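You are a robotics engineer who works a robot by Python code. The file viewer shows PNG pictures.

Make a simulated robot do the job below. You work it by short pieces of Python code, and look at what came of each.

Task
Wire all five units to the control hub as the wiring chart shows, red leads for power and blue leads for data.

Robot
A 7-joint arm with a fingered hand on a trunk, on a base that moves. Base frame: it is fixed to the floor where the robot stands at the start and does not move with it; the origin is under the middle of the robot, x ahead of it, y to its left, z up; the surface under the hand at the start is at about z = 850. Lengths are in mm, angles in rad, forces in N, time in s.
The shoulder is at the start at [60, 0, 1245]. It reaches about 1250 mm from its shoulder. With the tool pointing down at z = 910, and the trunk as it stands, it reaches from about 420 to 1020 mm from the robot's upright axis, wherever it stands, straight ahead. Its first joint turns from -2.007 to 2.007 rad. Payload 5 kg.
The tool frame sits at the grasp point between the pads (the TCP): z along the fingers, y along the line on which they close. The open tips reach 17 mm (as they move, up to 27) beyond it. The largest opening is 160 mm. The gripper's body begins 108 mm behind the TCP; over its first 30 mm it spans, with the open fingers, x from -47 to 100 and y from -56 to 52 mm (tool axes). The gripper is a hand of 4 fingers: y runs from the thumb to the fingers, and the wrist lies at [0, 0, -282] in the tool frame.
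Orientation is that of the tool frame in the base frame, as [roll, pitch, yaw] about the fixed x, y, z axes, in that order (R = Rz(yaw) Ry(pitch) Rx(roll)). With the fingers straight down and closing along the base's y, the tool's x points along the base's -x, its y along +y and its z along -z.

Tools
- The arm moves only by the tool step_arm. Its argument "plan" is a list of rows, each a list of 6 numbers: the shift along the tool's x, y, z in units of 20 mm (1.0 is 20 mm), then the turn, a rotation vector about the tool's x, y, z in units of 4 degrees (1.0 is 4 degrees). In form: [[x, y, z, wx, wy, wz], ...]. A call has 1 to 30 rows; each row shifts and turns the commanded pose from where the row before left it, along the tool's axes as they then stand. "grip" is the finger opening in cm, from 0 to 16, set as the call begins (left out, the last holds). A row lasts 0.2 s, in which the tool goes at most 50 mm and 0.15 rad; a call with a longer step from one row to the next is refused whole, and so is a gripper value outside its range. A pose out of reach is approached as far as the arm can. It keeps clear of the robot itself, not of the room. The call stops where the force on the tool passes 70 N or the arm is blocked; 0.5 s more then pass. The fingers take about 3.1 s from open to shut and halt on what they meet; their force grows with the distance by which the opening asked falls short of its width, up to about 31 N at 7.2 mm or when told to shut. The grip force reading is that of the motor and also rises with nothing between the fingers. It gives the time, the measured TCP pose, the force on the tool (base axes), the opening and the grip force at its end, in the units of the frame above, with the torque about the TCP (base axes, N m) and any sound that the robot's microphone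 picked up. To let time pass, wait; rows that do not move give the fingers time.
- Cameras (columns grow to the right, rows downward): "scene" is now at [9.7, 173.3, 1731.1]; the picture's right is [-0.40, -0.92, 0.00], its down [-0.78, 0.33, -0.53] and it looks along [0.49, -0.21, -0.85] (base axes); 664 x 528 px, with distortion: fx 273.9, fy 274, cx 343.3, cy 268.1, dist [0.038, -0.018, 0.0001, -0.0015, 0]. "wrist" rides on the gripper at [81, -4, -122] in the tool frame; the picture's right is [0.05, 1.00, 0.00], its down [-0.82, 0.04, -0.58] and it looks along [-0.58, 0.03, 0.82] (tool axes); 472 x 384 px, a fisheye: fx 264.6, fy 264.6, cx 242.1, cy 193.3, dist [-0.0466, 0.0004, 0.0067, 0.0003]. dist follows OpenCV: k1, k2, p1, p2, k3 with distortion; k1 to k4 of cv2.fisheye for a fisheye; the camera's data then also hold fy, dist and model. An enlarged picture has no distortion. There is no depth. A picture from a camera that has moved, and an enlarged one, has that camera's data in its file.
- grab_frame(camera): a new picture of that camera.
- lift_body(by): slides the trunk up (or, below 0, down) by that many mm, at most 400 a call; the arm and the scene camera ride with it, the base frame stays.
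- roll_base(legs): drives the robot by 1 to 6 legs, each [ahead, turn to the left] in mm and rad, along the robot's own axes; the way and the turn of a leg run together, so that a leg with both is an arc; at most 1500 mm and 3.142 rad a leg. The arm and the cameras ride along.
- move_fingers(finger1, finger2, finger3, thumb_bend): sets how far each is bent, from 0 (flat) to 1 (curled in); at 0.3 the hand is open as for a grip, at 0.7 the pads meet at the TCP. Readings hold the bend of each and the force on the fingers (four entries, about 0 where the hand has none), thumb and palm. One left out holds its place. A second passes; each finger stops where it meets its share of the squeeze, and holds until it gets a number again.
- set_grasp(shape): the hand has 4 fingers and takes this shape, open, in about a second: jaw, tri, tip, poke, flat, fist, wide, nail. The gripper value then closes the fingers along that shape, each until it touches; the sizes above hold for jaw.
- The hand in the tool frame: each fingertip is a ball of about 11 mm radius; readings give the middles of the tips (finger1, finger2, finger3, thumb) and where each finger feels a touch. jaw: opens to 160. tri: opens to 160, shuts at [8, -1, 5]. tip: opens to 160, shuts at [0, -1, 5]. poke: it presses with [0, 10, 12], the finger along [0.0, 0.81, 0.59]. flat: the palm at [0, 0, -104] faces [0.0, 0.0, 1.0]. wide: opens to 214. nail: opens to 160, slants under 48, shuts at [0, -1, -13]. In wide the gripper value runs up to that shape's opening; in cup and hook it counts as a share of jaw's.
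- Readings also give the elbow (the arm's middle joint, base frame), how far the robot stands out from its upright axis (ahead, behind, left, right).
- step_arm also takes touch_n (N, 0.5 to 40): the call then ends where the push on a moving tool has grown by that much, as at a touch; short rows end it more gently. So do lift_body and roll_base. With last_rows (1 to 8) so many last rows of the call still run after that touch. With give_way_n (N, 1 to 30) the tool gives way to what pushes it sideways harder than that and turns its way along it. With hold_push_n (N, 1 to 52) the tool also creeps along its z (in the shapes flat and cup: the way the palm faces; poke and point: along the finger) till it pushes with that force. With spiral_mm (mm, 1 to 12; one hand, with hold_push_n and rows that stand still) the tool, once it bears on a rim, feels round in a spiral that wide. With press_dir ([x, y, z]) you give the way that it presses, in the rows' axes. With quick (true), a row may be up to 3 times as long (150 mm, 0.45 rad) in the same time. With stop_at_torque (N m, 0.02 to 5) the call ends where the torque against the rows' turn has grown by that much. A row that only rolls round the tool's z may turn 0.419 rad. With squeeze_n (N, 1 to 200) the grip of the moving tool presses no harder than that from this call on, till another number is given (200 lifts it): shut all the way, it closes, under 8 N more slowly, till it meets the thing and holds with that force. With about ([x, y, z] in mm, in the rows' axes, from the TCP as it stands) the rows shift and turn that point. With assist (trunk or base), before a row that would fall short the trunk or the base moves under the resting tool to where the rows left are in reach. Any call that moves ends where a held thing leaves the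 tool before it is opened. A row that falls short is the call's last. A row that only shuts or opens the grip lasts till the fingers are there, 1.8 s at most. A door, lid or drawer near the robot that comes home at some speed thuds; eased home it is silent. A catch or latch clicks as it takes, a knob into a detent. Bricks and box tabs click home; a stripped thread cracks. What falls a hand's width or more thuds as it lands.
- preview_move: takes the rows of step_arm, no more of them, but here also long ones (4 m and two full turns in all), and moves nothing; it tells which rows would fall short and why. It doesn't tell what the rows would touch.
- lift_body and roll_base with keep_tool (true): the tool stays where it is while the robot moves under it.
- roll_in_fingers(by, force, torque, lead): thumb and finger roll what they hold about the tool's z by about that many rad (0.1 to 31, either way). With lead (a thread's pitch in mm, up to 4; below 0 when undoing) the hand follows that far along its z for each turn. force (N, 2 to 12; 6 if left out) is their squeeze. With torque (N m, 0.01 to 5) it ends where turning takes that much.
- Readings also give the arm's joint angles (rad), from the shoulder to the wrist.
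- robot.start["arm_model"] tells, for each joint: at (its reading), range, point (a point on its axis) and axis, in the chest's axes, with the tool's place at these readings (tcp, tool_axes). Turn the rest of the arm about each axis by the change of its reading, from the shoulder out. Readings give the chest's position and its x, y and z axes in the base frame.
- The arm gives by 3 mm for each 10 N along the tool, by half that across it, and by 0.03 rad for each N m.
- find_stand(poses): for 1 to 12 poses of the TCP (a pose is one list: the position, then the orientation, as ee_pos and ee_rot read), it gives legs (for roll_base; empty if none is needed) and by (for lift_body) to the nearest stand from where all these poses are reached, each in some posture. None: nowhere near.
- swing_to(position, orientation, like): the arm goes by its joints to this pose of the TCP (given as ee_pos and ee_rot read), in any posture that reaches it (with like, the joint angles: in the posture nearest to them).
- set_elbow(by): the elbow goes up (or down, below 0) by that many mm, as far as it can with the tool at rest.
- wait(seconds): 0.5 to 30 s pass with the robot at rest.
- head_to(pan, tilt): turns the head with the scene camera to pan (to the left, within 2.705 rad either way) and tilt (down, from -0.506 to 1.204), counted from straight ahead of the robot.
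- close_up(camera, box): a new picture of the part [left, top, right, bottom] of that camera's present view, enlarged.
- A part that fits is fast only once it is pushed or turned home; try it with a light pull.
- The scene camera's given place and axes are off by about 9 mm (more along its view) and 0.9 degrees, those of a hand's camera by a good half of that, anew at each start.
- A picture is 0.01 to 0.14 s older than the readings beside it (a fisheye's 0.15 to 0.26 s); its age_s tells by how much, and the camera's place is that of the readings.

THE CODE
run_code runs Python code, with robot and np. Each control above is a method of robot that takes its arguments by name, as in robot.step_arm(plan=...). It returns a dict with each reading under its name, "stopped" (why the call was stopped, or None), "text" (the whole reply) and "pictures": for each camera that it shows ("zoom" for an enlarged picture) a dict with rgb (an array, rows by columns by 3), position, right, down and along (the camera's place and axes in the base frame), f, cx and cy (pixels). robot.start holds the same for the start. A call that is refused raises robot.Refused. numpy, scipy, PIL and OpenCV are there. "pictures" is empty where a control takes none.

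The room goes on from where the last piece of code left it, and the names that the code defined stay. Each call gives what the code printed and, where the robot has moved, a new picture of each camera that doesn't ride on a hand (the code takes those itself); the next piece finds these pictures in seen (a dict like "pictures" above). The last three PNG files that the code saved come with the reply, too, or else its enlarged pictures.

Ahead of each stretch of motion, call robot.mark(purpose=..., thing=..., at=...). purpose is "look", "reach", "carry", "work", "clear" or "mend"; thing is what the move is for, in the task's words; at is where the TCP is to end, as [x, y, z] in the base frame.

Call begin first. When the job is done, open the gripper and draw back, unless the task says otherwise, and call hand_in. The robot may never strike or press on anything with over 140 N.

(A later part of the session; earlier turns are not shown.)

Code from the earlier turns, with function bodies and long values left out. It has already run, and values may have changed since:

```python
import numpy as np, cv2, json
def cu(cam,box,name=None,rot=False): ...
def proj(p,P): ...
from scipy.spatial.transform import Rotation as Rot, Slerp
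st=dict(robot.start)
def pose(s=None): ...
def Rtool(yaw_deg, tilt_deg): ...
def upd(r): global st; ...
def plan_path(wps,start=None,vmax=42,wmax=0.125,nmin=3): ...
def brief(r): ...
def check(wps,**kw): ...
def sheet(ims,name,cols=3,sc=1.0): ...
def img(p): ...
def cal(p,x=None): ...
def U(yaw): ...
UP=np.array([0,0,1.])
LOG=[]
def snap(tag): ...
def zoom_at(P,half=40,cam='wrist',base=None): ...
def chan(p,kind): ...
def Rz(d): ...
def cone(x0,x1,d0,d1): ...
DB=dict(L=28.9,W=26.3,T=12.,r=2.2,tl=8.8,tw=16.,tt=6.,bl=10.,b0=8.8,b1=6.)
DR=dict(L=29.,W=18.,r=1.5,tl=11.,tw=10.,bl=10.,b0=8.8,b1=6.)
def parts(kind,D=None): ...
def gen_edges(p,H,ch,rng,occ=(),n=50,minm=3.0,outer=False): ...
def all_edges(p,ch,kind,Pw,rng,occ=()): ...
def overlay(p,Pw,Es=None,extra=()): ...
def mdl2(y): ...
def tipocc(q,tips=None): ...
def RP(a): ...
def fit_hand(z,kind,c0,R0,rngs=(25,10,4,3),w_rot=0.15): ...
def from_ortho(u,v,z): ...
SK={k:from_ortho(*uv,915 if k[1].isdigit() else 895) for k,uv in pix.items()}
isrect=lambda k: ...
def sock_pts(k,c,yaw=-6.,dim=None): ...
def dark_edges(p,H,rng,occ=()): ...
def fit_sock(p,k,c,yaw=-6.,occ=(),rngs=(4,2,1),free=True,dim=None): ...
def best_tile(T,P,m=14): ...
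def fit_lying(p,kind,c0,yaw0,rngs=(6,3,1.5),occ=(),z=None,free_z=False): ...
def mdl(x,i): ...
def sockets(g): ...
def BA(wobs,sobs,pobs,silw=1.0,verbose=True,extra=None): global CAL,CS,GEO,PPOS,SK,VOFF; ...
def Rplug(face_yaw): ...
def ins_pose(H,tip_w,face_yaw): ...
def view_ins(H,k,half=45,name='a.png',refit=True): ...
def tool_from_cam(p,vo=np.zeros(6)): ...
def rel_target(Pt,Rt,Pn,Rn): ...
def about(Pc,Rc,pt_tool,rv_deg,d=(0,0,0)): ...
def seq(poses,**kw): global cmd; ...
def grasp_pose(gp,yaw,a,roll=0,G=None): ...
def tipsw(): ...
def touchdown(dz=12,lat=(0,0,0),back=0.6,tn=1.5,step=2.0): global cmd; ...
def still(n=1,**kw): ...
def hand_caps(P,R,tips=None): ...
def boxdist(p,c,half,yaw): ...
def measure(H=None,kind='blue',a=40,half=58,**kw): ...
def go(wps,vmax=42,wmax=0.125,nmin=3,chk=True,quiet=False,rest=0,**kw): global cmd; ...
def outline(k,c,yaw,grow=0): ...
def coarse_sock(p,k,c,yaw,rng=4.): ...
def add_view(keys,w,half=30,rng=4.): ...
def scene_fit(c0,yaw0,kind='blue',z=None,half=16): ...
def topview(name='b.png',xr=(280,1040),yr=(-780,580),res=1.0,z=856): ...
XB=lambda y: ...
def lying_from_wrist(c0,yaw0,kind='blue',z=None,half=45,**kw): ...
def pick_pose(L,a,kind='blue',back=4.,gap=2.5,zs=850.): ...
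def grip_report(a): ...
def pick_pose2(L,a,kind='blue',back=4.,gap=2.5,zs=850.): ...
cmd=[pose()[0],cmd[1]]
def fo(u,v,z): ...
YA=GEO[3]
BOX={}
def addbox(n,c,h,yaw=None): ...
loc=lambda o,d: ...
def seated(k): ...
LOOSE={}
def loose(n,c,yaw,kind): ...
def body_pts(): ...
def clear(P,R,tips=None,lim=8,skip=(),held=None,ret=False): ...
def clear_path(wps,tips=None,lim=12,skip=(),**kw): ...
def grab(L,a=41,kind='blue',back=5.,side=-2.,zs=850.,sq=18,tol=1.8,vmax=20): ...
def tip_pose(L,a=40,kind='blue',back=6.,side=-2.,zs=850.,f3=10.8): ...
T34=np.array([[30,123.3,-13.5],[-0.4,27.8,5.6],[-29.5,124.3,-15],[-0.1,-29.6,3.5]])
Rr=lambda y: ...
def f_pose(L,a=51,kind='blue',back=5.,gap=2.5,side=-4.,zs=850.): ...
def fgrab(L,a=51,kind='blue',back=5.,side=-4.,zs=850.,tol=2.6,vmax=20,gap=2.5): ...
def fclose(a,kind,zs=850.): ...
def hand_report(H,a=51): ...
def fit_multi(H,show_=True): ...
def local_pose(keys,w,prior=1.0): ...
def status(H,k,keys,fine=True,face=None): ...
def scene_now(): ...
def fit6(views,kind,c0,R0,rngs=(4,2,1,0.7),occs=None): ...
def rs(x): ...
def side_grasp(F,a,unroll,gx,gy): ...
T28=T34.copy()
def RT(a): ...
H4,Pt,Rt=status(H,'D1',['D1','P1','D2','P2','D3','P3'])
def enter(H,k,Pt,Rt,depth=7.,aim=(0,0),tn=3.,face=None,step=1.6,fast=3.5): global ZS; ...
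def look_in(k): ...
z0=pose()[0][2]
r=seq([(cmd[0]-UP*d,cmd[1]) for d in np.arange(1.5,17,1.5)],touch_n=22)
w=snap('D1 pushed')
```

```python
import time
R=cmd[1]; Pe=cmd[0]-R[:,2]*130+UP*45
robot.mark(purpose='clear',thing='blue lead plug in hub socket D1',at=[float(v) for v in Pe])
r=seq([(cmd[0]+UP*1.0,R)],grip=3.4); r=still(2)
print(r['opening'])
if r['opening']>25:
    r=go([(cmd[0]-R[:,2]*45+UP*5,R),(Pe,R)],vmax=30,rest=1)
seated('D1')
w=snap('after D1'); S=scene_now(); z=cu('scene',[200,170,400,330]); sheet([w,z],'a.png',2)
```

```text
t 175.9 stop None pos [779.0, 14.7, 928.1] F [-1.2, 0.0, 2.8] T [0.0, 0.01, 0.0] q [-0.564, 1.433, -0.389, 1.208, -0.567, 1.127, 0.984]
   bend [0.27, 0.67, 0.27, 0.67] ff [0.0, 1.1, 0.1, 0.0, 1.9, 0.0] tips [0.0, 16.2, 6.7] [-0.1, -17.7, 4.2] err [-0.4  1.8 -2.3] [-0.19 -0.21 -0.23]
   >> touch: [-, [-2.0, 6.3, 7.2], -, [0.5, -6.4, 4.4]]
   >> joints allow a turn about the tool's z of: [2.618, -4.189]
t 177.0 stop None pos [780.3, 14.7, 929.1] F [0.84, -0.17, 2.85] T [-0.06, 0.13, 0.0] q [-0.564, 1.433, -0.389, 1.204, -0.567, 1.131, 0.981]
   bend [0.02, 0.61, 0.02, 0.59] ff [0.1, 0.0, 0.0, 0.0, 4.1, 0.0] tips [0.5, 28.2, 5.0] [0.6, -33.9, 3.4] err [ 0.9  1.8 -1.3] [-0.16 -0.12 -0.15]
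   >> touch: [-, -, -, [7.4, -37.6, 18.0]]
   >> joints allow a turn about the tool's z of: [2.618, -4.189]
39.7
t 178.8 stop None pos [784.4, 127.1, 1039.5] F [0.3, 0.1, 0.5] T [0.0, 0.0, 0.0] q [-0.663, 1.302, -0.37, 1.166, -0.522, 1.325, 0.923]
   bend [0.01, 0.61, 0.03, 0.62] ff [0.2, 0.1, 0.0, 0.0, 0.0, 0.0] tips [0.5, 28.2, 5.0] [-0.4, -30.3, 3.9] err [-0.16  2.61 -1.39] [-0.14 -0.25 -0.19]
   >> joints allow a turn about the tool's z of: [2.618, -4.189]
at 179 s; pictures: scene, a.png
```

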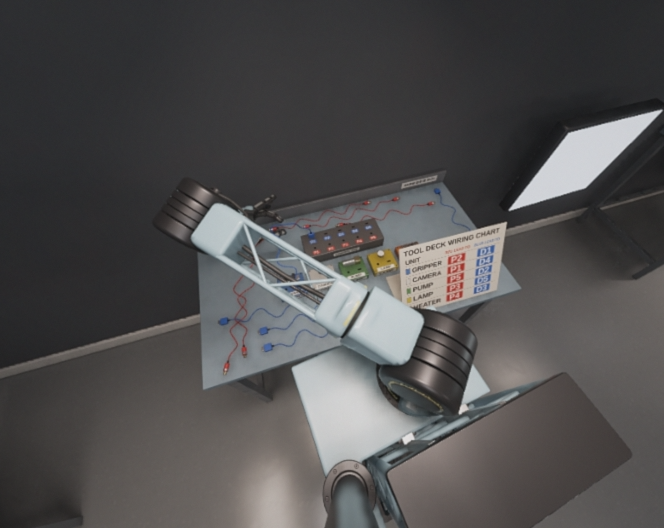

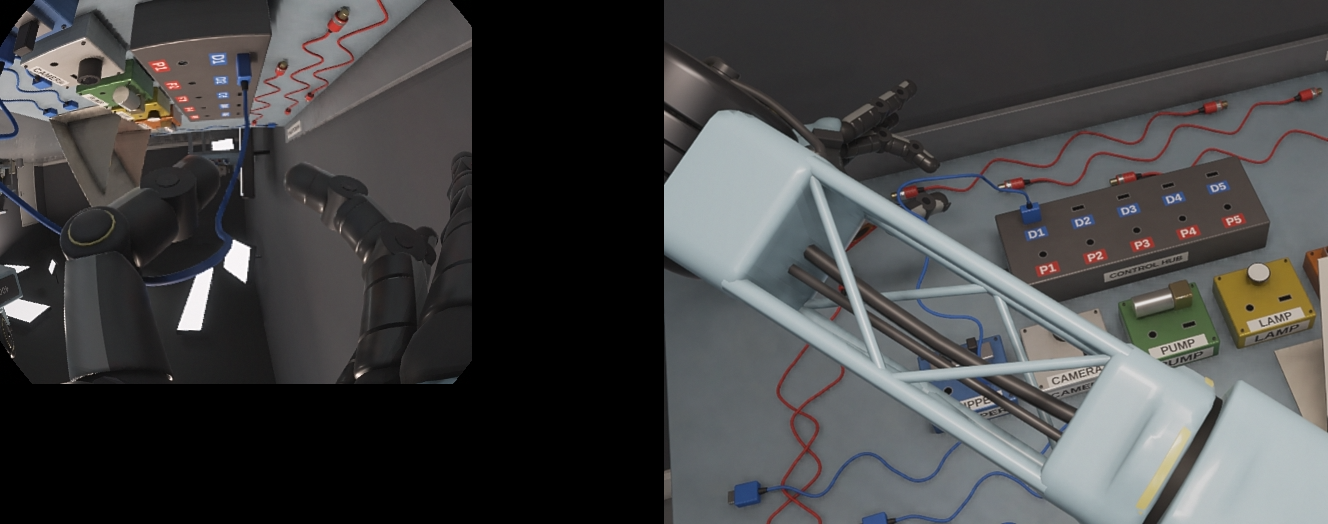

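```python
z=cu('scene',[240,195,320,260]); z2=cu('wrist',[0,100,300,344]); sheet([z,z2],'a.png',2)
print(tipsw(), pose())
```

```text
[[ 912.15  141.31 1035.29]
 [ 812.14  119.95 1039.57]
 [ 900.48  109.9  1085.06]
 [ 754.25  126.89 1034.59]] (array([ 784.4,  127.1, 1039.5]), array([[ 0.15,  0.99, -0.04],
       [ 0.5 , -0.11, -0.86],
       [-0.85,  0.11, -0.51]]))
at 179 s; pictures: a.png
```

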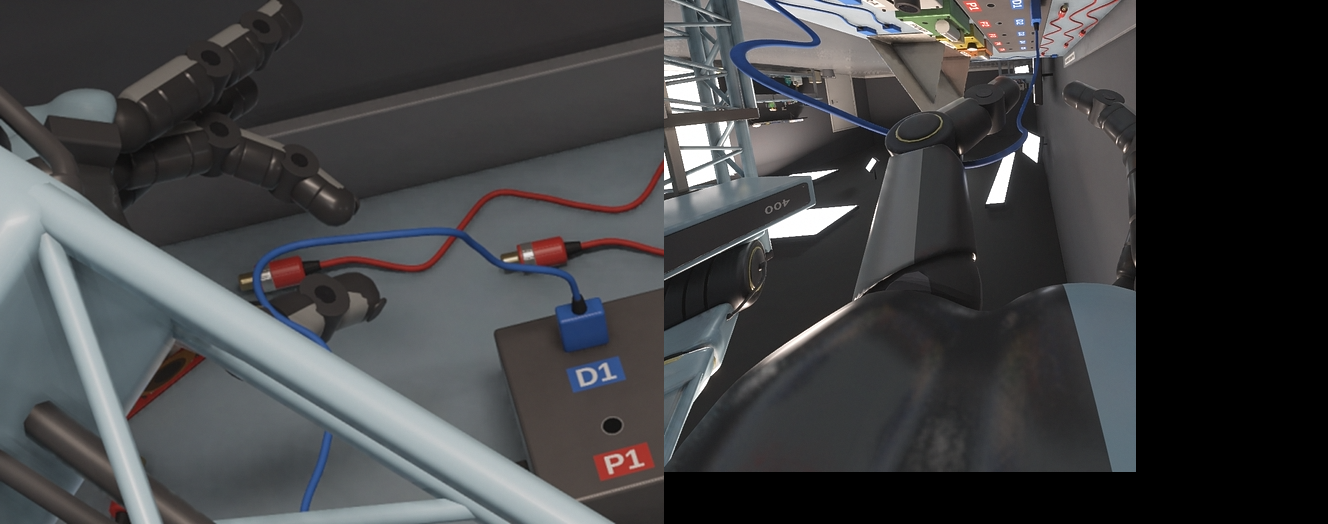

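```python
R=cmd[1]; Pe=np.array([812,245,1022.])
wps=[(Pe,R)]; print(check(wps),clear_path(wps))
robot.mark(purpose='clear',thing='blue lead of the gripper unit',at=[float(v) for v in Pe])
r=go(wps,vmax=30,rest=1)
w=snap('after D1'); z=cu('scene',[190,170,370,330]); sheet([w,z],'a.png',2)
```

```text
every row is in reach {}
t 180.6 stop None pos [812.8, 247.3, 1021.0] F [0.1, -0.7, -0.4] T [0.03, -0.01, 0.03] q [-0.675, 1.524, -0.335, 0.658, -0.468, 1.632, 0.852]
   bend [0.01, 0.61, 0.03, 0.62] ff [0.0, 0.1, 0.0, 0.0, 0.0, 0.0] tips [0.5, 28.2, 5.0] [-0.4, -30.3, 3.9] err [ 0.8  2.3 -1. ] [-0.2  -0.24 -0.13]
   >> joints allow a turn about the tool's z of: [2.269, -4.014]
at 181 s; pictures: scene, a.png
```

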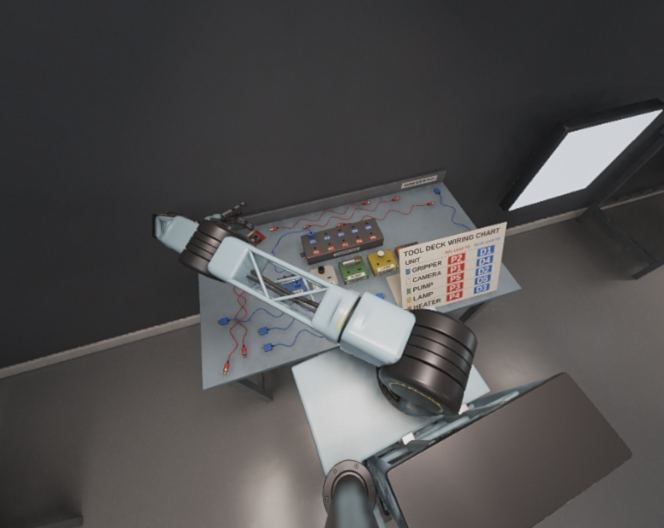

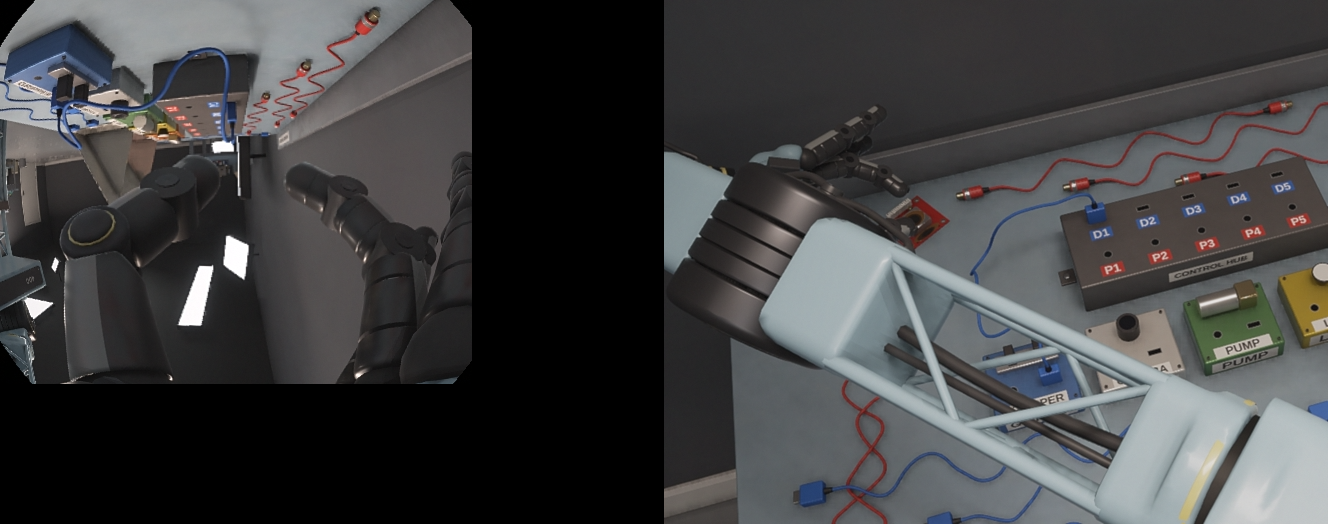

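```python
def rollvia(R0,R1,sign,fr=(0.33,0.66)):
    """orientations between R0 and R1, rolling about tool z in the given sense"""
    z0,z1=R0[:,2],R1[:,2]; ax=np.cross(z0,z1); an=np.arctan2(np.linalg.norm(ax),z0@z1); ax=ax/max(np.linalg.norm(ax),1e-9)
    Rs=Rot.from_rotvec(ax*an).as_matrix()@R0; M=Rs.T@R1; ro=np.arctan2(M[1,0],M[0,0])
    if sign and ro*sign<0: ro+=sign*2*np.pi
    print('roll',round(ro,2))
    return [Rot.from_rotvec(ax*an*s).as_matrix()@R0@Rot.from_rotvec([0,0,ro*s]).as_matrix() for s in fr]
c0,y0_,_=LOOSE['B2r']
R1=Rtool(y0_-2,35); P1=np.r_[c0,862]-5*U(y0_)-R1[:,2]*25+UP*45
Ra,Rb=rollvia(cmd[1],R1,-1)
wps=[(np.array([700,200,1070.]),Ra),(np.array([560,100,1050.]),Rb),(P1,R1)]
print(check(wps),clear_path(wps,T34)); print(P1)
```

```text
roll -3.12
every row is in reach {}
[469.51   5.8  927.48]
at 182 s; pictures: scene
```

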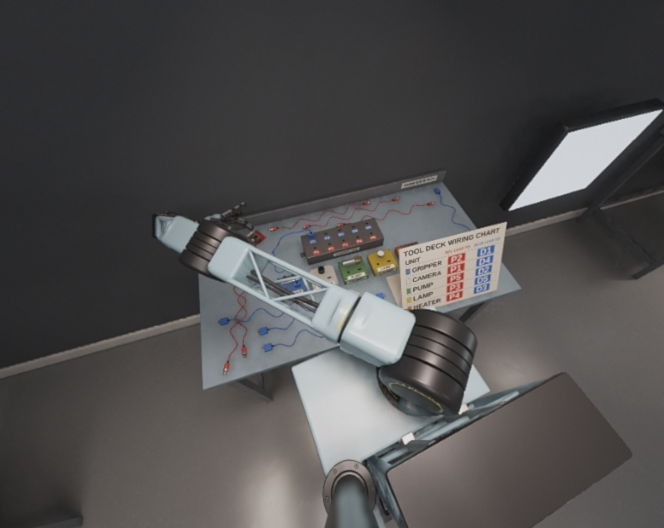

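```python
robot.mark(purpose='reach',thing='blue lead plug for the CAMERA unit',at=[float(v) for v in P1])
r=upd(robot.set_grasp(shape='nail')); brief(r); print(r['fingertips'],r['opening'])
r=go(wps,grip=3.8,rest=2,squeeze_n=26); print(r['fingertips'],r['opening'])
w=snap('B2r pre'); z=cu('wrist',[160,120,360,283]); z2=zoom_at(cmd[0],28,'scene',base=scene_now()); sheet([w,z,z2],'a.png',3)
```

```text
t 183.0 stop None pos [812.8, 247.2, 1020.8] F [-0.2, 0.2, -0.2] T [-0.02, 0.01, 0.01] q [-0.675, 1.522, -0.335, 0.66, -0.468, 1.63, 0.852]
   bend [0.01, 0.31, 0.03, 0.32] ff [0.0, 0.0, 0.0, 0.0, 0.0, 0.0] tips [-0.2, 89.0, 6.5] [0.7, -89.6, 4.7] err [ 0.8  2.2 -1.2] [-0.2  -0.24 -0.13]
[[29.7, 124.2, -15.2], [-0.2, 89.0, 6.5], [-30.2, 121.5, -13.1], [0.7, -89.6, 4.7]] 159.2
t 189.0 stop None pos [470.3, 8.3, 924.9] F [0.22, 0.02, -0.55] T [-0.02, 0.0, 0.0] q [-0.169, 1.042, 0.19, 2.149, -1.192, 0.74, -1.401]
   bend [0.01, 0.65, 0.02, 0.5] ff [0.0, 0.0, 0.0, 0.0, 0.1, 0.0] tips [0.1, 29.5, -12.3] [0.2, -31.6, -13.7] err [ 0.79  2.5  -2.58] [0.05 0.02 0.16]
   >> joints allow a turn about the tool's z of: [6.283, -1.745]
[[29.7, 124.2, -15.2], [0.1, 29.5, -12.3], [-29.5, 124.5, -15.0], [0.2, -31.6, -13.7]] 37.7
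at 189 s; pictures: scene, a.png
```

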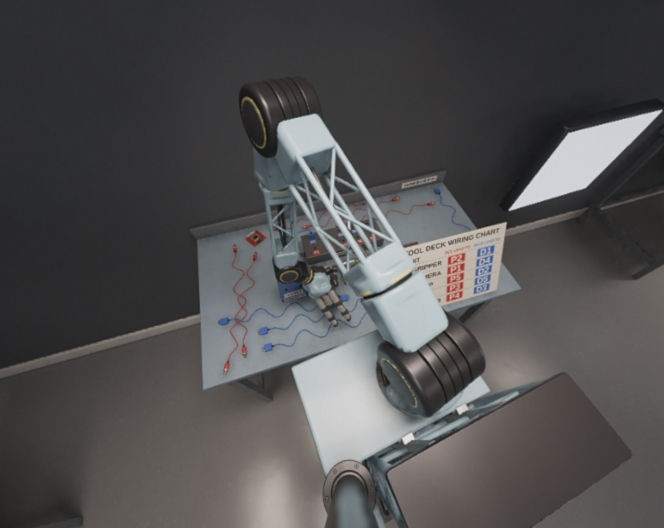

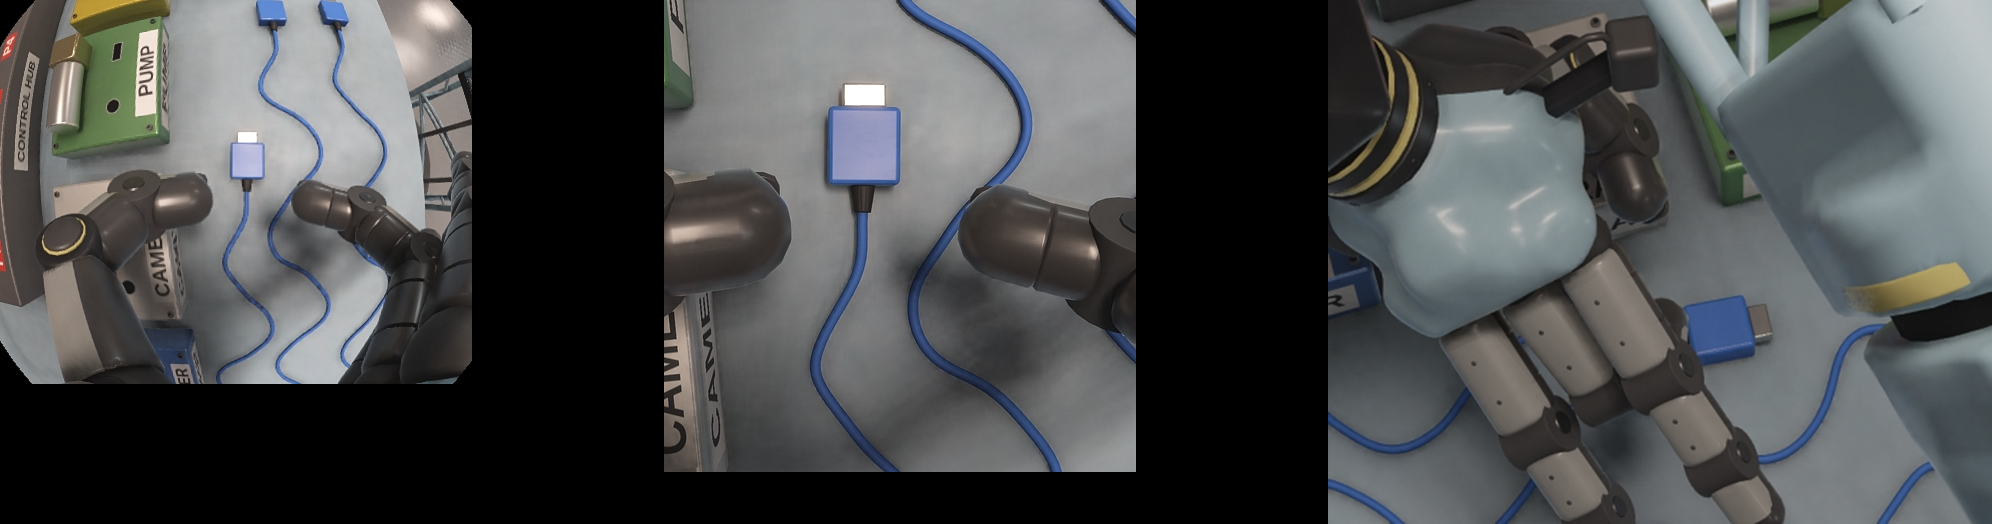

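```python
for l in LOG: print(l['tag'],np.round(l['pose'][0]),l['tips'][[0,2]][:,1:].ravel(),l['tips'][[1,3]][:,1:].ravel())
L=lying_from_wrist(c0,y0_,'blue')
z1=cu('wrist',[160,150,240,215]); z2=cu('wrist',[275,160,355,225]); sheet([z1,z2,L['im']],'a.png',3)
```

```text
pre B1n [477. 521. 877.] [126.3 -17.2 -24.8 -52.7] [ 37.3   5.4 -38.8   4.2]
touch B1n [477. 523. 868.] [126.3 -17.2 -24.8 -52.7] [ 37.3   5.4 -38.7   5.4]
closing [478. 522. 869.] [126.3 -17.2 -24.8 -52.7] [ 16.3   3.6 -28.7   5.6]
lifted [475. 522. 908.] [126.3 -17.2 -24.8 -52.7] [ 16.3   3.6 -28.7   5.6]
ins Gd [565. 151. 949.] [126.3 -17.2 -24.8 -52.7] [ 15.5   4.6 -28.7   5.6]
Gd 2mm [565. 152. 922.] [126.3 -17.2 -24.8 -52.7] [ 15.5   4.6 -28.7   5.6]
Gd touch [566. 153. 915.] [126.3 -17.2 -24.8 -52.7] [  4.8  -0.2 -19.5   3.5]
mend look [591. 123. 986.] [125.9 -15.2 119.5  -9.2] [ 69.9   5.9 -71.1   5.2]
tip36 [588. 117. 944.] [125.9 -15.2 123.6 -15.1] [ 35.    7.5 -52.6   4.6]
x [585. 115. 961.] [125.9 -15.2 -23.7 -22.2] [ 27.7   5.2 -31.4   5.6]
x [591. 120. 916.] [125.9 -15.2 -24.9 -52.9] [ 27.7   5.2 -31.4   5.6]
x [590. 114. 908.] [125.9 -15.2 -24.9 -52.9] [31.6  7.4 -4.  -5.4]
x [592. 119. 907.] [125.9 -15.2 -24.9 -52.9] [ 27.7   6.  -28.8   2.9]
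x [592. 116. 911.] [125.9 -15.2 -24.9 -52.9] [26.6  9.9 -5.1  0.4]
x [585. 116. 911.] [125.9 -15.2 -24.9 -52.9] [ 16.3   7.6 -13.4   4.1]
x [584. 121. 908.] [125.9 -15.2 -24.9 -52.9] [ 31.4   6.5 -38.    3.1]
x [584. 126. 962.] [125.9 -15.2 124.4 -14.7] [ 28.2   6.5 -29.1   4.4]
x [584. 125. 911.] [125.9 -15.2 124.4 -14.7] [ 28.2   6.5 -29.1   4.4]
x [584. 125. 911.] [113.8  -6.3 113.5  -6. ] [ 15.    4.9 -18.8   3.2]
x [585. 124. 909.] [125.4 -15.  124.  -15.5] [ 27.2   5.9 -30.5   3.6]
x [581. 126. 904.] [125.4 -15.  124.  -15.5] [ 27.2   5.9 -29.6   3.6]
x [581. 125. 904.] [120.6 -12.1 123.  -13.3] [ 21.    4.7 -23.2   4.8]
Gd hover [569. 145. 930.] [95.7  3.2 95.4  3.9] [ 21.    4.7 -21.6   2.5]
Gd touch [571. 146. 913.] [95.7  3.2 95.4  3.9] [ 21.    4.7 -21.6   2.5]
Gd push [571. 145. 907.] [95.7  3.2 95.4  3.9] [ 21.    4.7 -21.7   3.3]
Gd push [571. 145. 904.] [95.7  3.2 95.4  3.9] [ 21.    4.7 -21.7   3.3]
after Gd [536. 145. 949.] [125.8 -16.5 126.7 -15.9] [ 31.    6.2 -33.3   4.3]
B1f hover [879. 433. 921.] [125.8 -16.5 -25.7 -52.7] [ 31.    6.2 -33.3   4.3]
lying [879. 433. 921.] [125.8 -16.5 -25.7 -52.7] [ 31.    6.2 -33.3   4.3]
lying [879. 433. 921.] [125.8 -16.5 -25.7 -52.7] [ 31.    6.2 -33.3   4.3]
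x [877. 429. 868.] [125.8 -16.5 -25.7 -52.7] [ 24.9   5.9 -34.2   2.2]
lying [877. 429. 866.] [125.8 -16.5 -25.7 -52.7] [ 30.5   5.7 -40.1   5.2]
lying [883. 422. 879.] [125.8 -16.5 -25.7 -52.7] [ 30.5   5.7 -26.9   3.6]
x [882. 422. 930.] [123.3 -13.5 124.3 -15. ] [ 27.8   5.6 -29.6   3.5]
lying [882. 422. 930.] [123.3 -13.5 124.3 -15. ] [ 27.8   5.6 -29.6   3.5]
D1 hover [776.  87. 996.] [122.8 -13.8 123.  -14.2] [ 12.1   5.6 -14.2   4.1]
lying [776.  87. 996.] [122.8 -13.8 123.  -14.2] [ 12.1   5.6 -14.2   4.1]
lying [841.  75. 954.] [125.2 -14.7 125.  -16.2] [ 26.3   6.2 -29.3   4.9]
x [745. 447. 932.] [121.9 -12.6 110.6  -4.5] [ 30.3   6.9 -24.2   3.7]
lying [745. 447. 932.] [121.9 -12.6 110.6  -4.5] [ 30.3   6.9 -24.2   3.7]
lying [746. 449. 918.] [121.9 -12.6  52.   14.7] [ 30.3   6.9 -24.2   3.7]
lying [746. 449. 918.] [121.9 -12.6 -26.1 -47.1] [ 30.3   6.9 -24.2   3.7]
D1 hover [765.   5. 955.] [122.5 -12.5 -25.7 -52.7] [ 22.2   7.2 -19.9   2.5]
ins D1 [765.   8. 944.] [122.5 -12.5 -25.7 -52.7] [ 22.2   7.2 -19.9   2.5]
x [765.   9. 939.] [122.5 -12.5 -25.7 -52.7] [  8.8   2.5 -12.3  -0.5]
x [ 832.   -2. 1010.] [124.9 -14.9 124.3 -13.9] [ 28.6   5.9 -30.5   3.5]
x [866. -56. 948.] [124.9 -14.9 124.3 -13.9] [ 28.6   5.9 -30.5   3.5]
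x [861. -57. 872.] [124.9 -14.9 122.6 -12.8] [ 14.6   9.1 -19.1   4.4]
ins D1 [780.  16. 956.] [94.9  5.6 94.6  4. ] [ 12.6   6.6 -15.3   3. ]
x [780.  15. 936.] [94.9  5.6 94.6  4. ] [ 12.6   6.6 -15.3   3. ]
D1 pushed [779.  13. 929.] [94.9  5.6 94.6  4. ] [ 12.6   6.6 -15.3   3. ]
after D1 [ 784.  127. 1040.] [124.2 -15.2 121.5 -13.1] [ 28.2   5.  -30.3   3.9]
after D1 [ 813.  247. 1021.] [124.2 -15.2 121.5 -13.1] [ 28.2   5.  -30.3   3.9]
B2r pre [470.   8. 925.] [124.2 -15.2 124.5 -15. ] [ 29.5 -12.3 -31.6 -13.7]
blue [463.4  -12.36 856.6 ] -102.2 rms 0.2 127 cam-cmd [-0.53  2.46 -1.38] read-cmd [ 0.79  2.5  -2.58]
at 189 s; pictures: a.png
```

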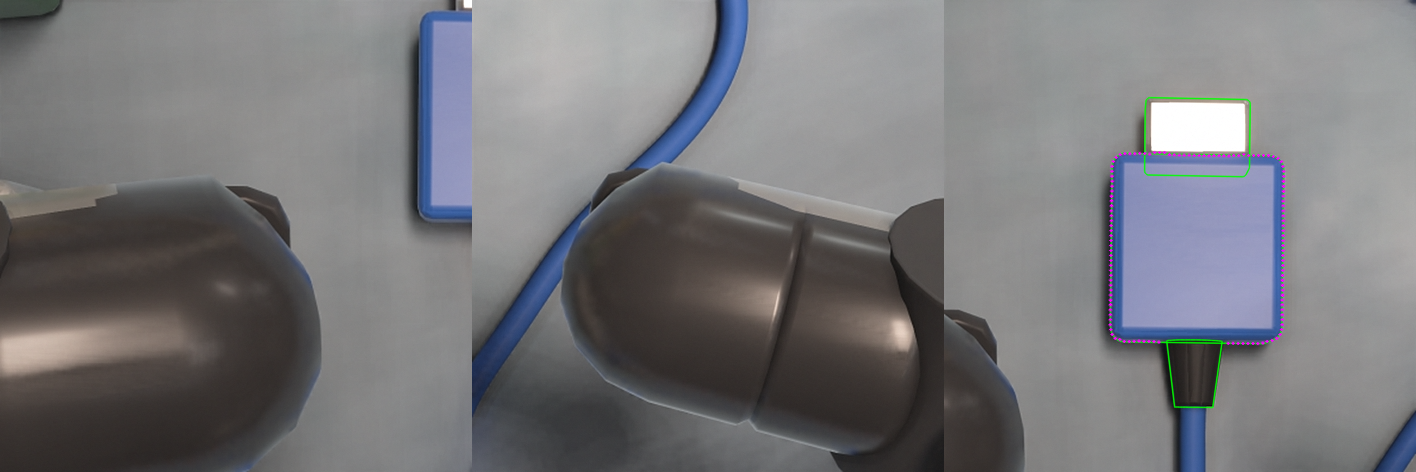

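```python
BOX.pop('looseB2r',None)
Pg,Rg=tip_pose(L,41,'blue',6.,-2.,850.); print(Pg,clear(Pg,Rg,T34,skip=('table',)))
robot.mark(purpose='reach',thing='blue lead plug for the CAMERA unit',at=[float(v) for v in Pg])
r=upd(robot.set_grasp(shape='tip'))
r=go([(Pg+22*UP-Rg[:,2]*3,Rg)],vmax=4.5,grip=3.5,rest=1,squeeze_n=26); print(r['opening'])
L=lying_from_wrist(L['c'],L['yaw'],'blue'); sheet([L['w'],L['im']],'a.png',2)
```

```text
[465.76  -6.06 869.  ] {'thumb/unitC': -2.0}
t 193.3 stop None pos [466.1, -2.4, 891.0] F [0.1, 0.1, -0.3] T [-0.04, 0.02, -0.02] q [-0.215, 1.148, 0.161, 2.07, -1.169, 0.81, -1.389]
   bend [0.01, 0.63, 0.03, 0.59] ff [0.0, 0.0, 0.1, 0.1, 0.0, 0.0] tips [0.5, 26.4, 5.5] [0.3, -34.5, 3.8] err [-0.16  1.75 -2.27] [ 0.27 -0.23  0.05]
   >> joints allow a turn about the tool's z of: [6.283, -1.745]
37.9
blue [462.87 -13.9  856.6 ] -102.1 rms 0.38 128 cam-cmd [-0.61  1.47 -0.79] read-cmd [-0.16  1.75 -2.27]
at 193 s; pictures: scene, a.png
```

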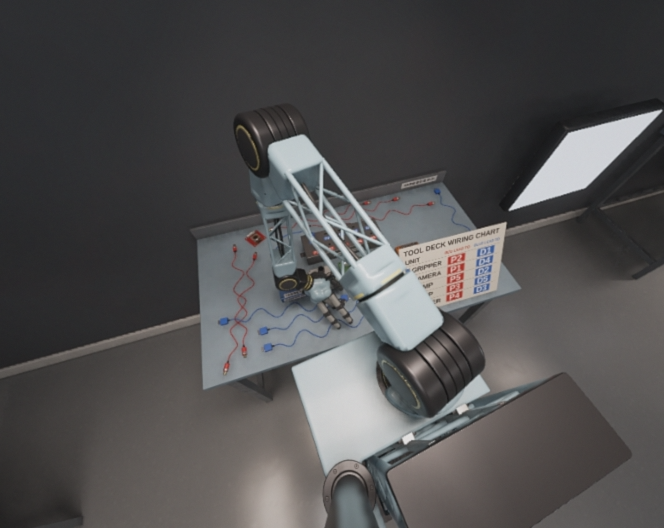

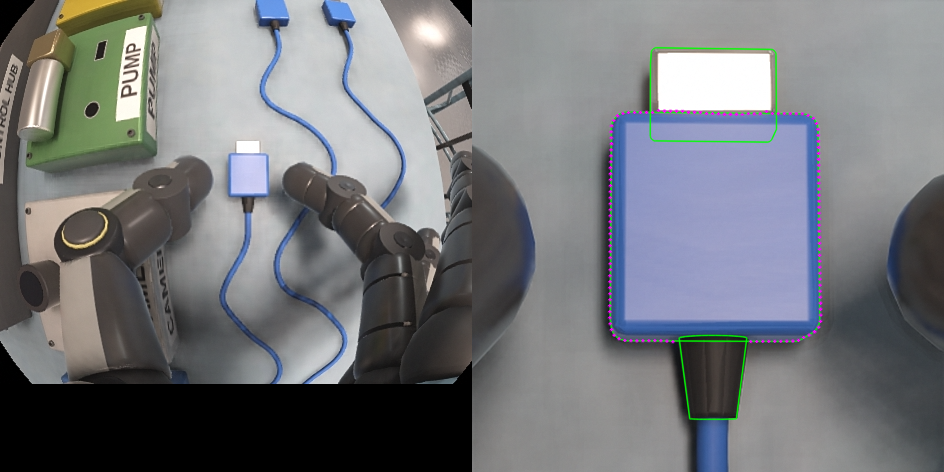

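```python
for a in (41,39,37):
    for side in (-2,0,3):
        for sh in (0,3,5):
            Pg,Rg=tip_pose(L,a,'blue',6.,side,850.); Pg=Pg+Rg[:,1]*sh
            print(a,side,sh,clear(Pg,Rg,skip=('table',)))
print(BOX['unitC'])
```

```text
41 -2 0 {'thumb/unitC': -3.7}
41 -2 3 {'thumb/unitC': -1.2}
41 -2 5 {'thumb/unitC': -0.0}
41 0 0 {'thumb/unitC': -3.2}
41 0 3 {'thumb/unitC': -0.8}
41 0 5 {'thumb/unitC': 0.5}
41 3 0 {'thumb/unitC': -2.3}
41 3 3 {'thumb/unitC': 0.0}
41 3 5 {'thumb/unitC': 1.4}
39 -2 0 {'thumb/unitC': -2.7}
39 -2 3 {'thumb/unitC': -0.3}
39 -2 5 {'thumb/unitC': 1.2}
39 0 0 {'thumb/unitC': -2.2}
39 0 3 {'thumb/unitC': 0.2}
39 0 5 {'thumb/unitC': 1.7}
39 3 0 {'thumb/unitC': -1.4}
39 3 3 {'thumb/unitC': 1.1}
39 3 5 {'thumb/unitC': 2.5}
37 -2 0 {'thumb/unitC': -1.7}
37 -2 3 {'thumb/unitC': 0.5}
37 -2 5 {'thumb/unitC': 2.2}
37 0 0 {'thumb/unitC': -1.3}
37 0 3 {'thumb/unitC': 1.0}
37 0 5 {'thumb/unitC': 2.7}
37 3 0 {'thumb/unitC': -0.6}
37 3 3 {'thumb/unitC': 1.8}
37 3 5 {'thumb/unitC': 3.6}
(array([579.42,  35.78, 868.53]), array([48. , 53. , 18.6]), array([[ 0.99,  0.11,  0.  ],
       [-0.11,  0.99, -0.  ],
       [-0.  ,  0.  ,  1.  ]]))
at 193 s; pictures: none, as the robot has not moved
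```

```python
def land(L,a=41,kind='blue',back=6.,side=-2.,zs=850.,sh=None,vmax=14):
    Pg,Rg=tip_pose(L,a,kind,back,side,zs); t=np.array(st['fingertips'])
    if sh is None: sh=-0.5*((t[1][1]-10.3)+(t[3][1]+12.2))*0.5
    Pg=Pg+Rg[:,1]*[1,1,0]*sh; print('clearance',clear(Pg,Rg,skip=('table',)))
    path=plan_path([(Pg+3.5*UP,Rg)],vmax=vmax,nmin=2)
    r=seq(path)
    if r['stopped']: return None
    r=touchdown(8,back=0.2,step=1.6,tn=2.0); dz=pose()[0][2]-Pg[2]; print('height over plan %.1f'%dz,(tipsw()-[0,0,zs])[:,2]); return dz
dz=land(L,40,'blue',6.,0.,sh=4)
if dz<1.8:
    r=still(1,grip=1.5,squeeze_n=8); grip_report(40); print((tipsw()-[0,0,850])[:,2],r['opening'])
    t0=time.time(); H=measure(kind='blue',a=40); print(time.time()-t0); sheet([snap('B2r closed'),H['im']],'a.png',2)
```

```text
clearance {'thumb/unitC': 0.4}
t 194.9 stop None pos [461.4, -4.9, 870.1] F [0.3, 0.3, 0.0] T [-0.02, -0.01, 0.0] q [-0.237, 1.185, 0.138, 2.07, -1.23, 0.766, -1.346]
   bend [0.01, 0.62, 0.01, 0.61] ff [0.0, 0.0, 0.1, 0.0, 0.2, 0.0] tips [-0.2, 27.2, 5.4] [0.3, -30.1, 4.0] err [ 0.14  0.9  -2.38] [ 0.18 -0.27 -0.18]
   >> joints allow a turn about the tool's z of: [6.283, -1.745]
t 196.3 stop None pos [461.7, -4.7, 869.8] F [-0.2, -0.5, 1.9] T [-0.03, -0.03, 0.0] q [-0.237, 1.185, 0.136, 2.07, -1.23, 0.766, -1.344]
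   bend [0.01, 0.62, 0.01, 0.61] ff [0.1, 0.0, 0.0, 0.1, 1.8, 0.1] tips [-0.2, 27.2, 5.4] [0.3, -30.1, 4.0] err [0. 0. 0.] [ 0.18 -0.27 -0.12]
   >> touch: [-, -, -, [-7.0, -34.1, 17.5]]
   >> joints allow a turn about the tool's z of: [6.283, -1.745]
   >> a touch in row 2; it went on from row 6
height over plan 0.8 [50.73 15.58 12.12 16.86]
t 197.6 stop None pos [460.6, -3.0, 869.5] F [0.32, 0.19, 2.2] T [0.16, 0.31, 0.01] q [-0.234, 1.185, 0.14, 2.07, -1.225, 0.766, -1.354]
   bend [0.11, 0.65, 0.07, 0.64] ff [0.1, 5.4, 2.6, 0.0, 5.4, 0.0] tips [-0.5, 19.3, 6.6] [0.1, -24.5, 3.9] err [-1.1  1.7 -0.3] [ 0.35 -0.04  0.  ]
   >> touch: [-, [-0.8, 12.1, 6.8], [-36.0, 119.6, -2.7], [-1.3, -15.6, 7.1]]
   >> joints allow a turn about the tool's z of: [6.283, -1.745]
contacts/tilt [([-0.8, 12.1, 6.8], 3.1), ([-1.3, -15.6, 7.1], 20.2)] forces 5.4 5.4 span 43.8
[44.01 14.23  9.03 16.4 ] 21.7
in hand: c [-2.62 -0.6  16.97] tip [13.36 -0.57 33.5 ] pitch a 46.0 side 0.1 roll -0.7 rms 1.07 [79, 27, 31]
   grip in plug frame [-6.74  1.07  9.9 ]
1.0409913063049316
at 198 s; pictures: scene, a.png
```

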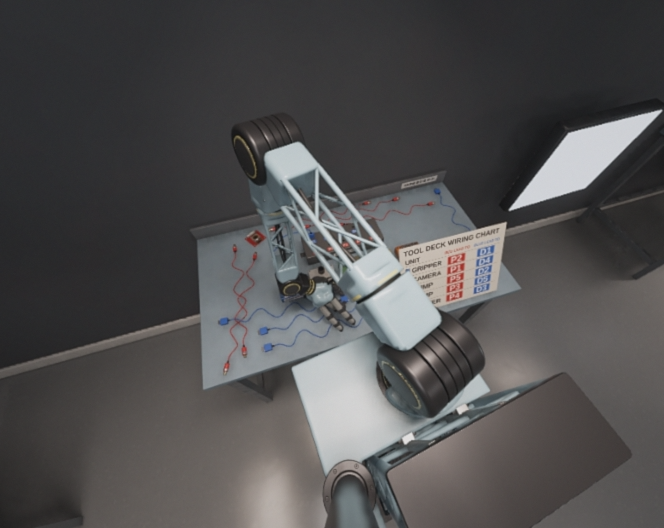

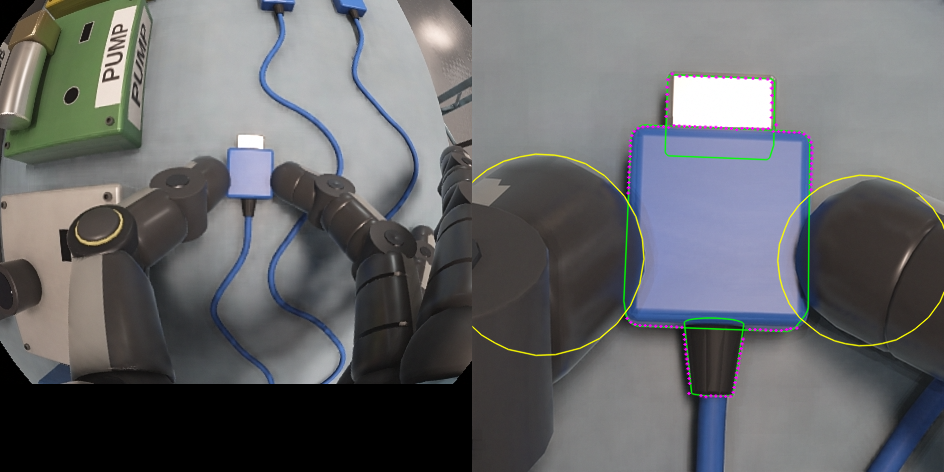

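```python
def gpt():
    t=np.array(st['fingertips']); return (t[1]+t[3])/2+[0,0.9,0]
def flatH(H,a,back=None):
    """in-hand pose of a plug that lies flat on the table, from the present tool pose"""
    return H
def corner_of(box,sx,sy):
    c,h,Rb=BOX[box]; return c+Rb@(h*[sx,sy,1]), YA+np.degrees(np.arctan2(sy,sx))
def rest_pose(H,C,yaw,d=8.5,h=8.,nose=0.):
    T=(DB['T'] if H['kind']=='blue' else DR['W'])/2
    Rp=Rz(yaw); R=Rp@H['R'].T; g=H['R'].T@(gpt()-H['c'])
    cw=C-(d+g[0])*U(yaw)+UP*(T+h); return cw-R@H['c'],R
H['R']=RP(40.5); H['c']=gpt()+H['R']@[6.5,0,-8.6]
C,cy=corner_of('unitC',-1,-1); C[2]=887.0; print(C,cy)
P1,R1=rest_pose(H,C,cy); Rm=Slerp([0,1],Rot.from_matrix([cmd[1],R1]))(0.15).as_matrix()
wps=[(cmd[0]+[0,0,42],Rm),((cmd[0]+P1)/2*[1,1,0]+[0,0,P1[2]+6],Slerp([0,1],Rot.from_matrix([cmd[1],R1]))(0.6).as_matrix()),(P1,R1)]
print(check(wps,vmax=25),clear_path(wps,vmax=25,skip=('table',)))
robot.mark(purpose='carry',thing='blue lead plug for the CAMERA unit',at=[float(v) for v in P1])
r=go(wps,vmax=25,rest=1); grip_report(40)
w=snap('corner hover'); H=measure(H); Pt,Rt=tool_from_cam(w); print('true-cmd',Pt-cmd[0])
def drawbox(p,box,col=(0,255,0)):
    c,h,Rb=BOX[box]; im=img(p).copy() if not isinstance(p,np.ndarray) else p; q=cal(p)
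    for a_,b_ in (((-1,-1),(1,-1)),((1,-1),(1,1)),((1,1),(-1,1)),((-1,1),(-1,-1))):
        A=c+Rb@(h*[*a_,1]); B=c+Rb@(h*[*b_,1]); uv=proj(q,[A+(B-A)*s for s in np.linspace(0,1,40)])
        for u,v in uv:
            if 0<u<im.shape[1] and 0<v<im.shape[0]: cv2.circle(im,(int(u),int(v)),1,col,-1)
    return im
z=cu('wrist',[170,115,330,245]); sheet([w,drawbox(z,'unitC'),H['im']],'a.png',3)
```

```text
[525.98 -11.73 887.  ] -141.1983592534561
every row is in reach {'thumb/unitC': (11.4, '1/8')}
t 199.9 stop None pos [534.2, -3.1, 915.2] F [0.2, 0.6, -0.6] T [0.01, -0.01, -0.01] q [0.033, 1.168, 0.265, 1.756, -0.682, 1.035, -1.499]
   bend [0.17, 0.65, 0.18, 0.64] ff [0.1, 3.5, 0.0, 0.1, 3.2, 0.0] tips [-0.3, 21.3, 6.6] [0.1, -24.5, 3.9] err [ 0.12 -0.07  0.88] [ 0.01 -0.13  0.25]
   >> touch: [-, [-1.8, 11.8, 7.4], -, [-2.0, -14.4, 6.9]]
   >> joints allow a turn about the tool's z of: [5.76, -1.745]
contacts/tilt [([-1.8, 11.8, 7.4], 9.4), ([-2.0, -14.4, 6.9], 19.9)] forces 3.5 3.2 span 45.8
in hand: c [-2.77 -0.1  17.35] tip [15.85 -0.38 30.86] pitch a 36.0 side -0.7 roll -1.4 rms 1.01 [84, 25, 36]
   grip in plug frame [-4.94  0.49 11.38]
true-cmd [-0.98  0.34  0.74]
at 200 s; pictures: scene, a.png
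```

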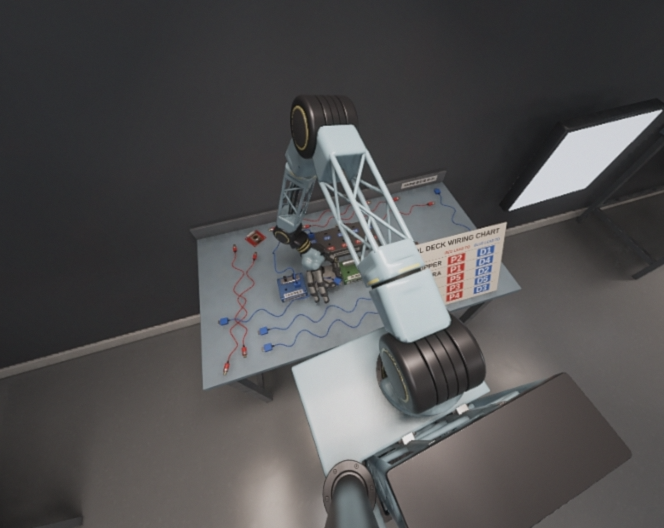

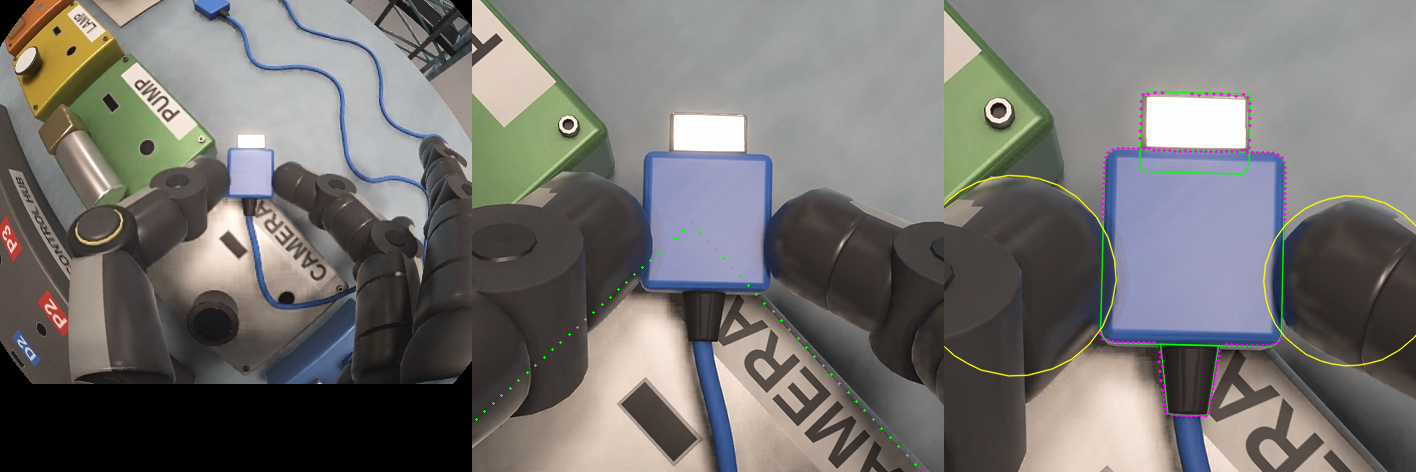

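```python
Hn=dict(H); Hn['R']=RP(39)
Pn,Rn=rest_pose(Hn,C,cy,d=8.5,h=0); d=Pn-Pt; print(d)
r=touchdown(12,lat=(d[0],d[1],0),back=0.3,tn=1.0,step=1.7); grip_report(40); print('z over top',(tipsw()-[0,0,887])[:,2])
w=snap('corner down'); z=cu('wrist',[170,115,330,245]); H=measure(H); sheet([drawbox(z,'unitC'),H['im']],'a.png',3)
```

```text
[ 1.96 -1.61 -6.24]
t 202.3 stop None pos [535.4, -5.1, 905.8] F [-0.7, 0.2, -1.0] T [0.04, 0.01, 0.02] q [0.031, 1.183, 0.26, 1.742, -0.686, 1.031, -1.499]
   bend [0.17, 0.65, 0.18, 0.64] ff [0.0, 3.5, 0.0, 0.0, 3.2, 0.1] tips [-0.3, 21.3, 6.6] [0.1, -24.5, 3.9] err [0. 0. 0.] [ 0.01 -0.13  0.25]
   >> touch: [-, [-1.6, 12.2, 7.0], -, [-2.3, -14.1, 6.9]]
   >> joints allow a turn about the tool's z of: [5.76, -1.745]
   >> a touch in row 7; it went on from row 9
contacts/tilt [([-1.6, 12.2, 7.0], 7.1), ([-2.3, -14.1, 6.9], 20.3)] forces 3.5 3.2 span 45.8
z over top [38.41 13.55 -0.91 15.92]
in hand: c [-2.85 -0.   17.32] tip [15.75 -0.37 30.84] pitch a 36.0 side -0.9 roll -0.9 rms 1.13 [85, 25, 34]
   grip in plug frame [-4.85  0.71 11.4 ]
at 202 s; pictures: scene, a.png
```

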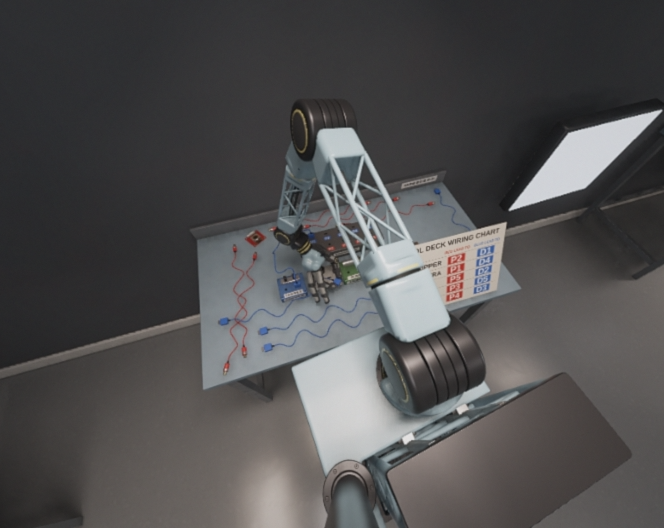

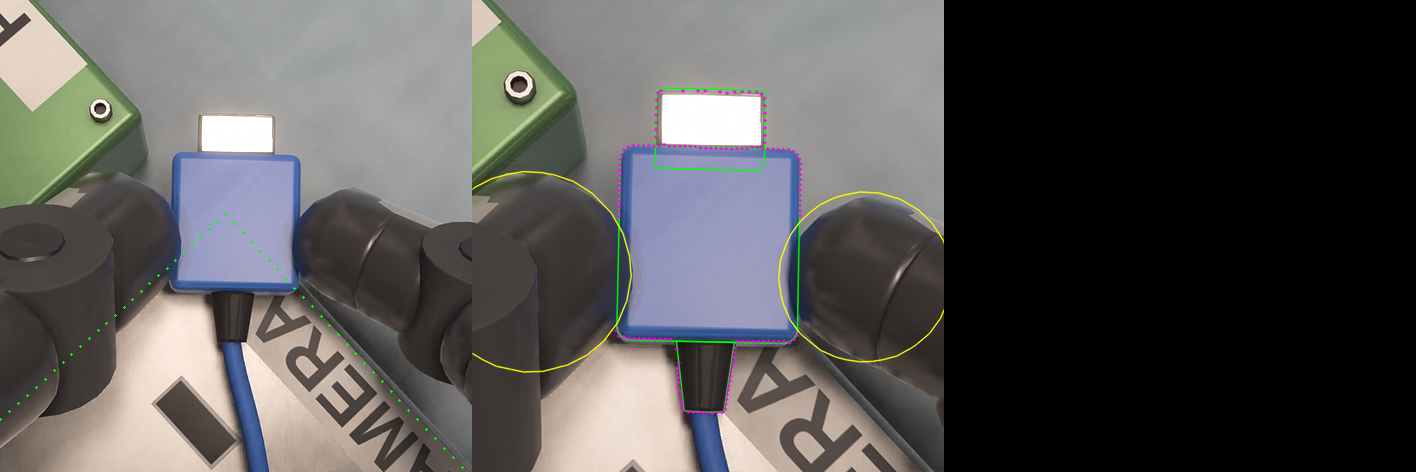

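```python
def regrip(ztop,yaw,a2=55,kind='blue',fwd=0.,lat=0.,side=-2.,op=3.2,sq=26,zc=None):
    zc=(7.0 if kind=='blue' else 9.0) if zc is None else zc
    g=gpt(); h=(tipsw()[[1,3],2]).mean()-ztop; g0=cmd[0]+cmd[1]@g
    g1=g0-UP*(h-zc)+fwd*U(yaw)+lat*U(yaw-90); R1=Rtool(yaw+side,a2); G=np.array([0,-0.2,4.8])
    sl=Slerp([0,1],Rot.from_matrix([cmd[1],R1])); n=max(3,int(np.ceil(Rot.from_matrix(cmd[1].T@R1).magnitude()/0.09)))
    poses=[tuple(cmd)]
    for i in range(1,n+1):
        s=i/n; R=sl(s).as_matrix(); poses.append((g0+(g1-g0)*s-R@(g+(G-g)*s),R))
    print('clearance',clear(*poses[-1],T28))
    return poses
poses=regrip(887.,cy,55,lat=-1.0)
print(len(poses),poses[-1][0]-cmd[0])
```

```text
clearance {'f2/unitC': 1.5, 'f3/unitC': 6.8, 'thumb/unitC': 4.2, 'thumb/unitU': 3.7}
4 [ 1.5  -0.9  -9.04]
at 202 s; pictures: none, as the robot has not moved
```

```python
robot.mark(purpose='reach',thing='blue lead plug for the CAMERA unit',at=[float(v) for v in poses[-1][0]])
r=seq(poses+[poses[-1]],grip=3.2,touch_n=3.); print('z over top',(tipsw()-[0,0,887])[:,2])
w=snap('corner sunk'); H=measure(kind='blue',a=55); z=cu('wrist',[170,115,330,245]); sheet([w,drawbox(z,'unitC'),H['im']],'a.png',3)
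```

```text
t 204.6 stop None pos [536.6, -5.0, 897.6] F [0.1, 0.7, 0.5] T [-0.01, -0.03, -0.01] q [-0.024, 1.328, 0.234, 1.524, -0.606, 1.33, -1.541]
   bend [0.03, 0.62, 0.02, 0.62] ff [0.1, 0.0, 0.1, 0.1, 0.1, 0.0] tips [0.2, 26.1, 6.3] [0.0, -28.6, 4.1] err [-0.3   1.    0.84] [-0.02  0.06 -0.24]
   >> joints allow a turn about the tool's z of: [5.585, -1.745]
z over top [42.61  7.16 -4.9   8.24]
in hand: c [ 5.49 -1.05 -2.3 ] tip [16.76 -4.57 17.44] pitch a 60.3 side -8.8 roll 8.1 rms 1.53 [9, 3, 4]
   grip in plug frame [ 3.71 -2.37 -8.14]
at 205 s; pictures: scene, a.png
```

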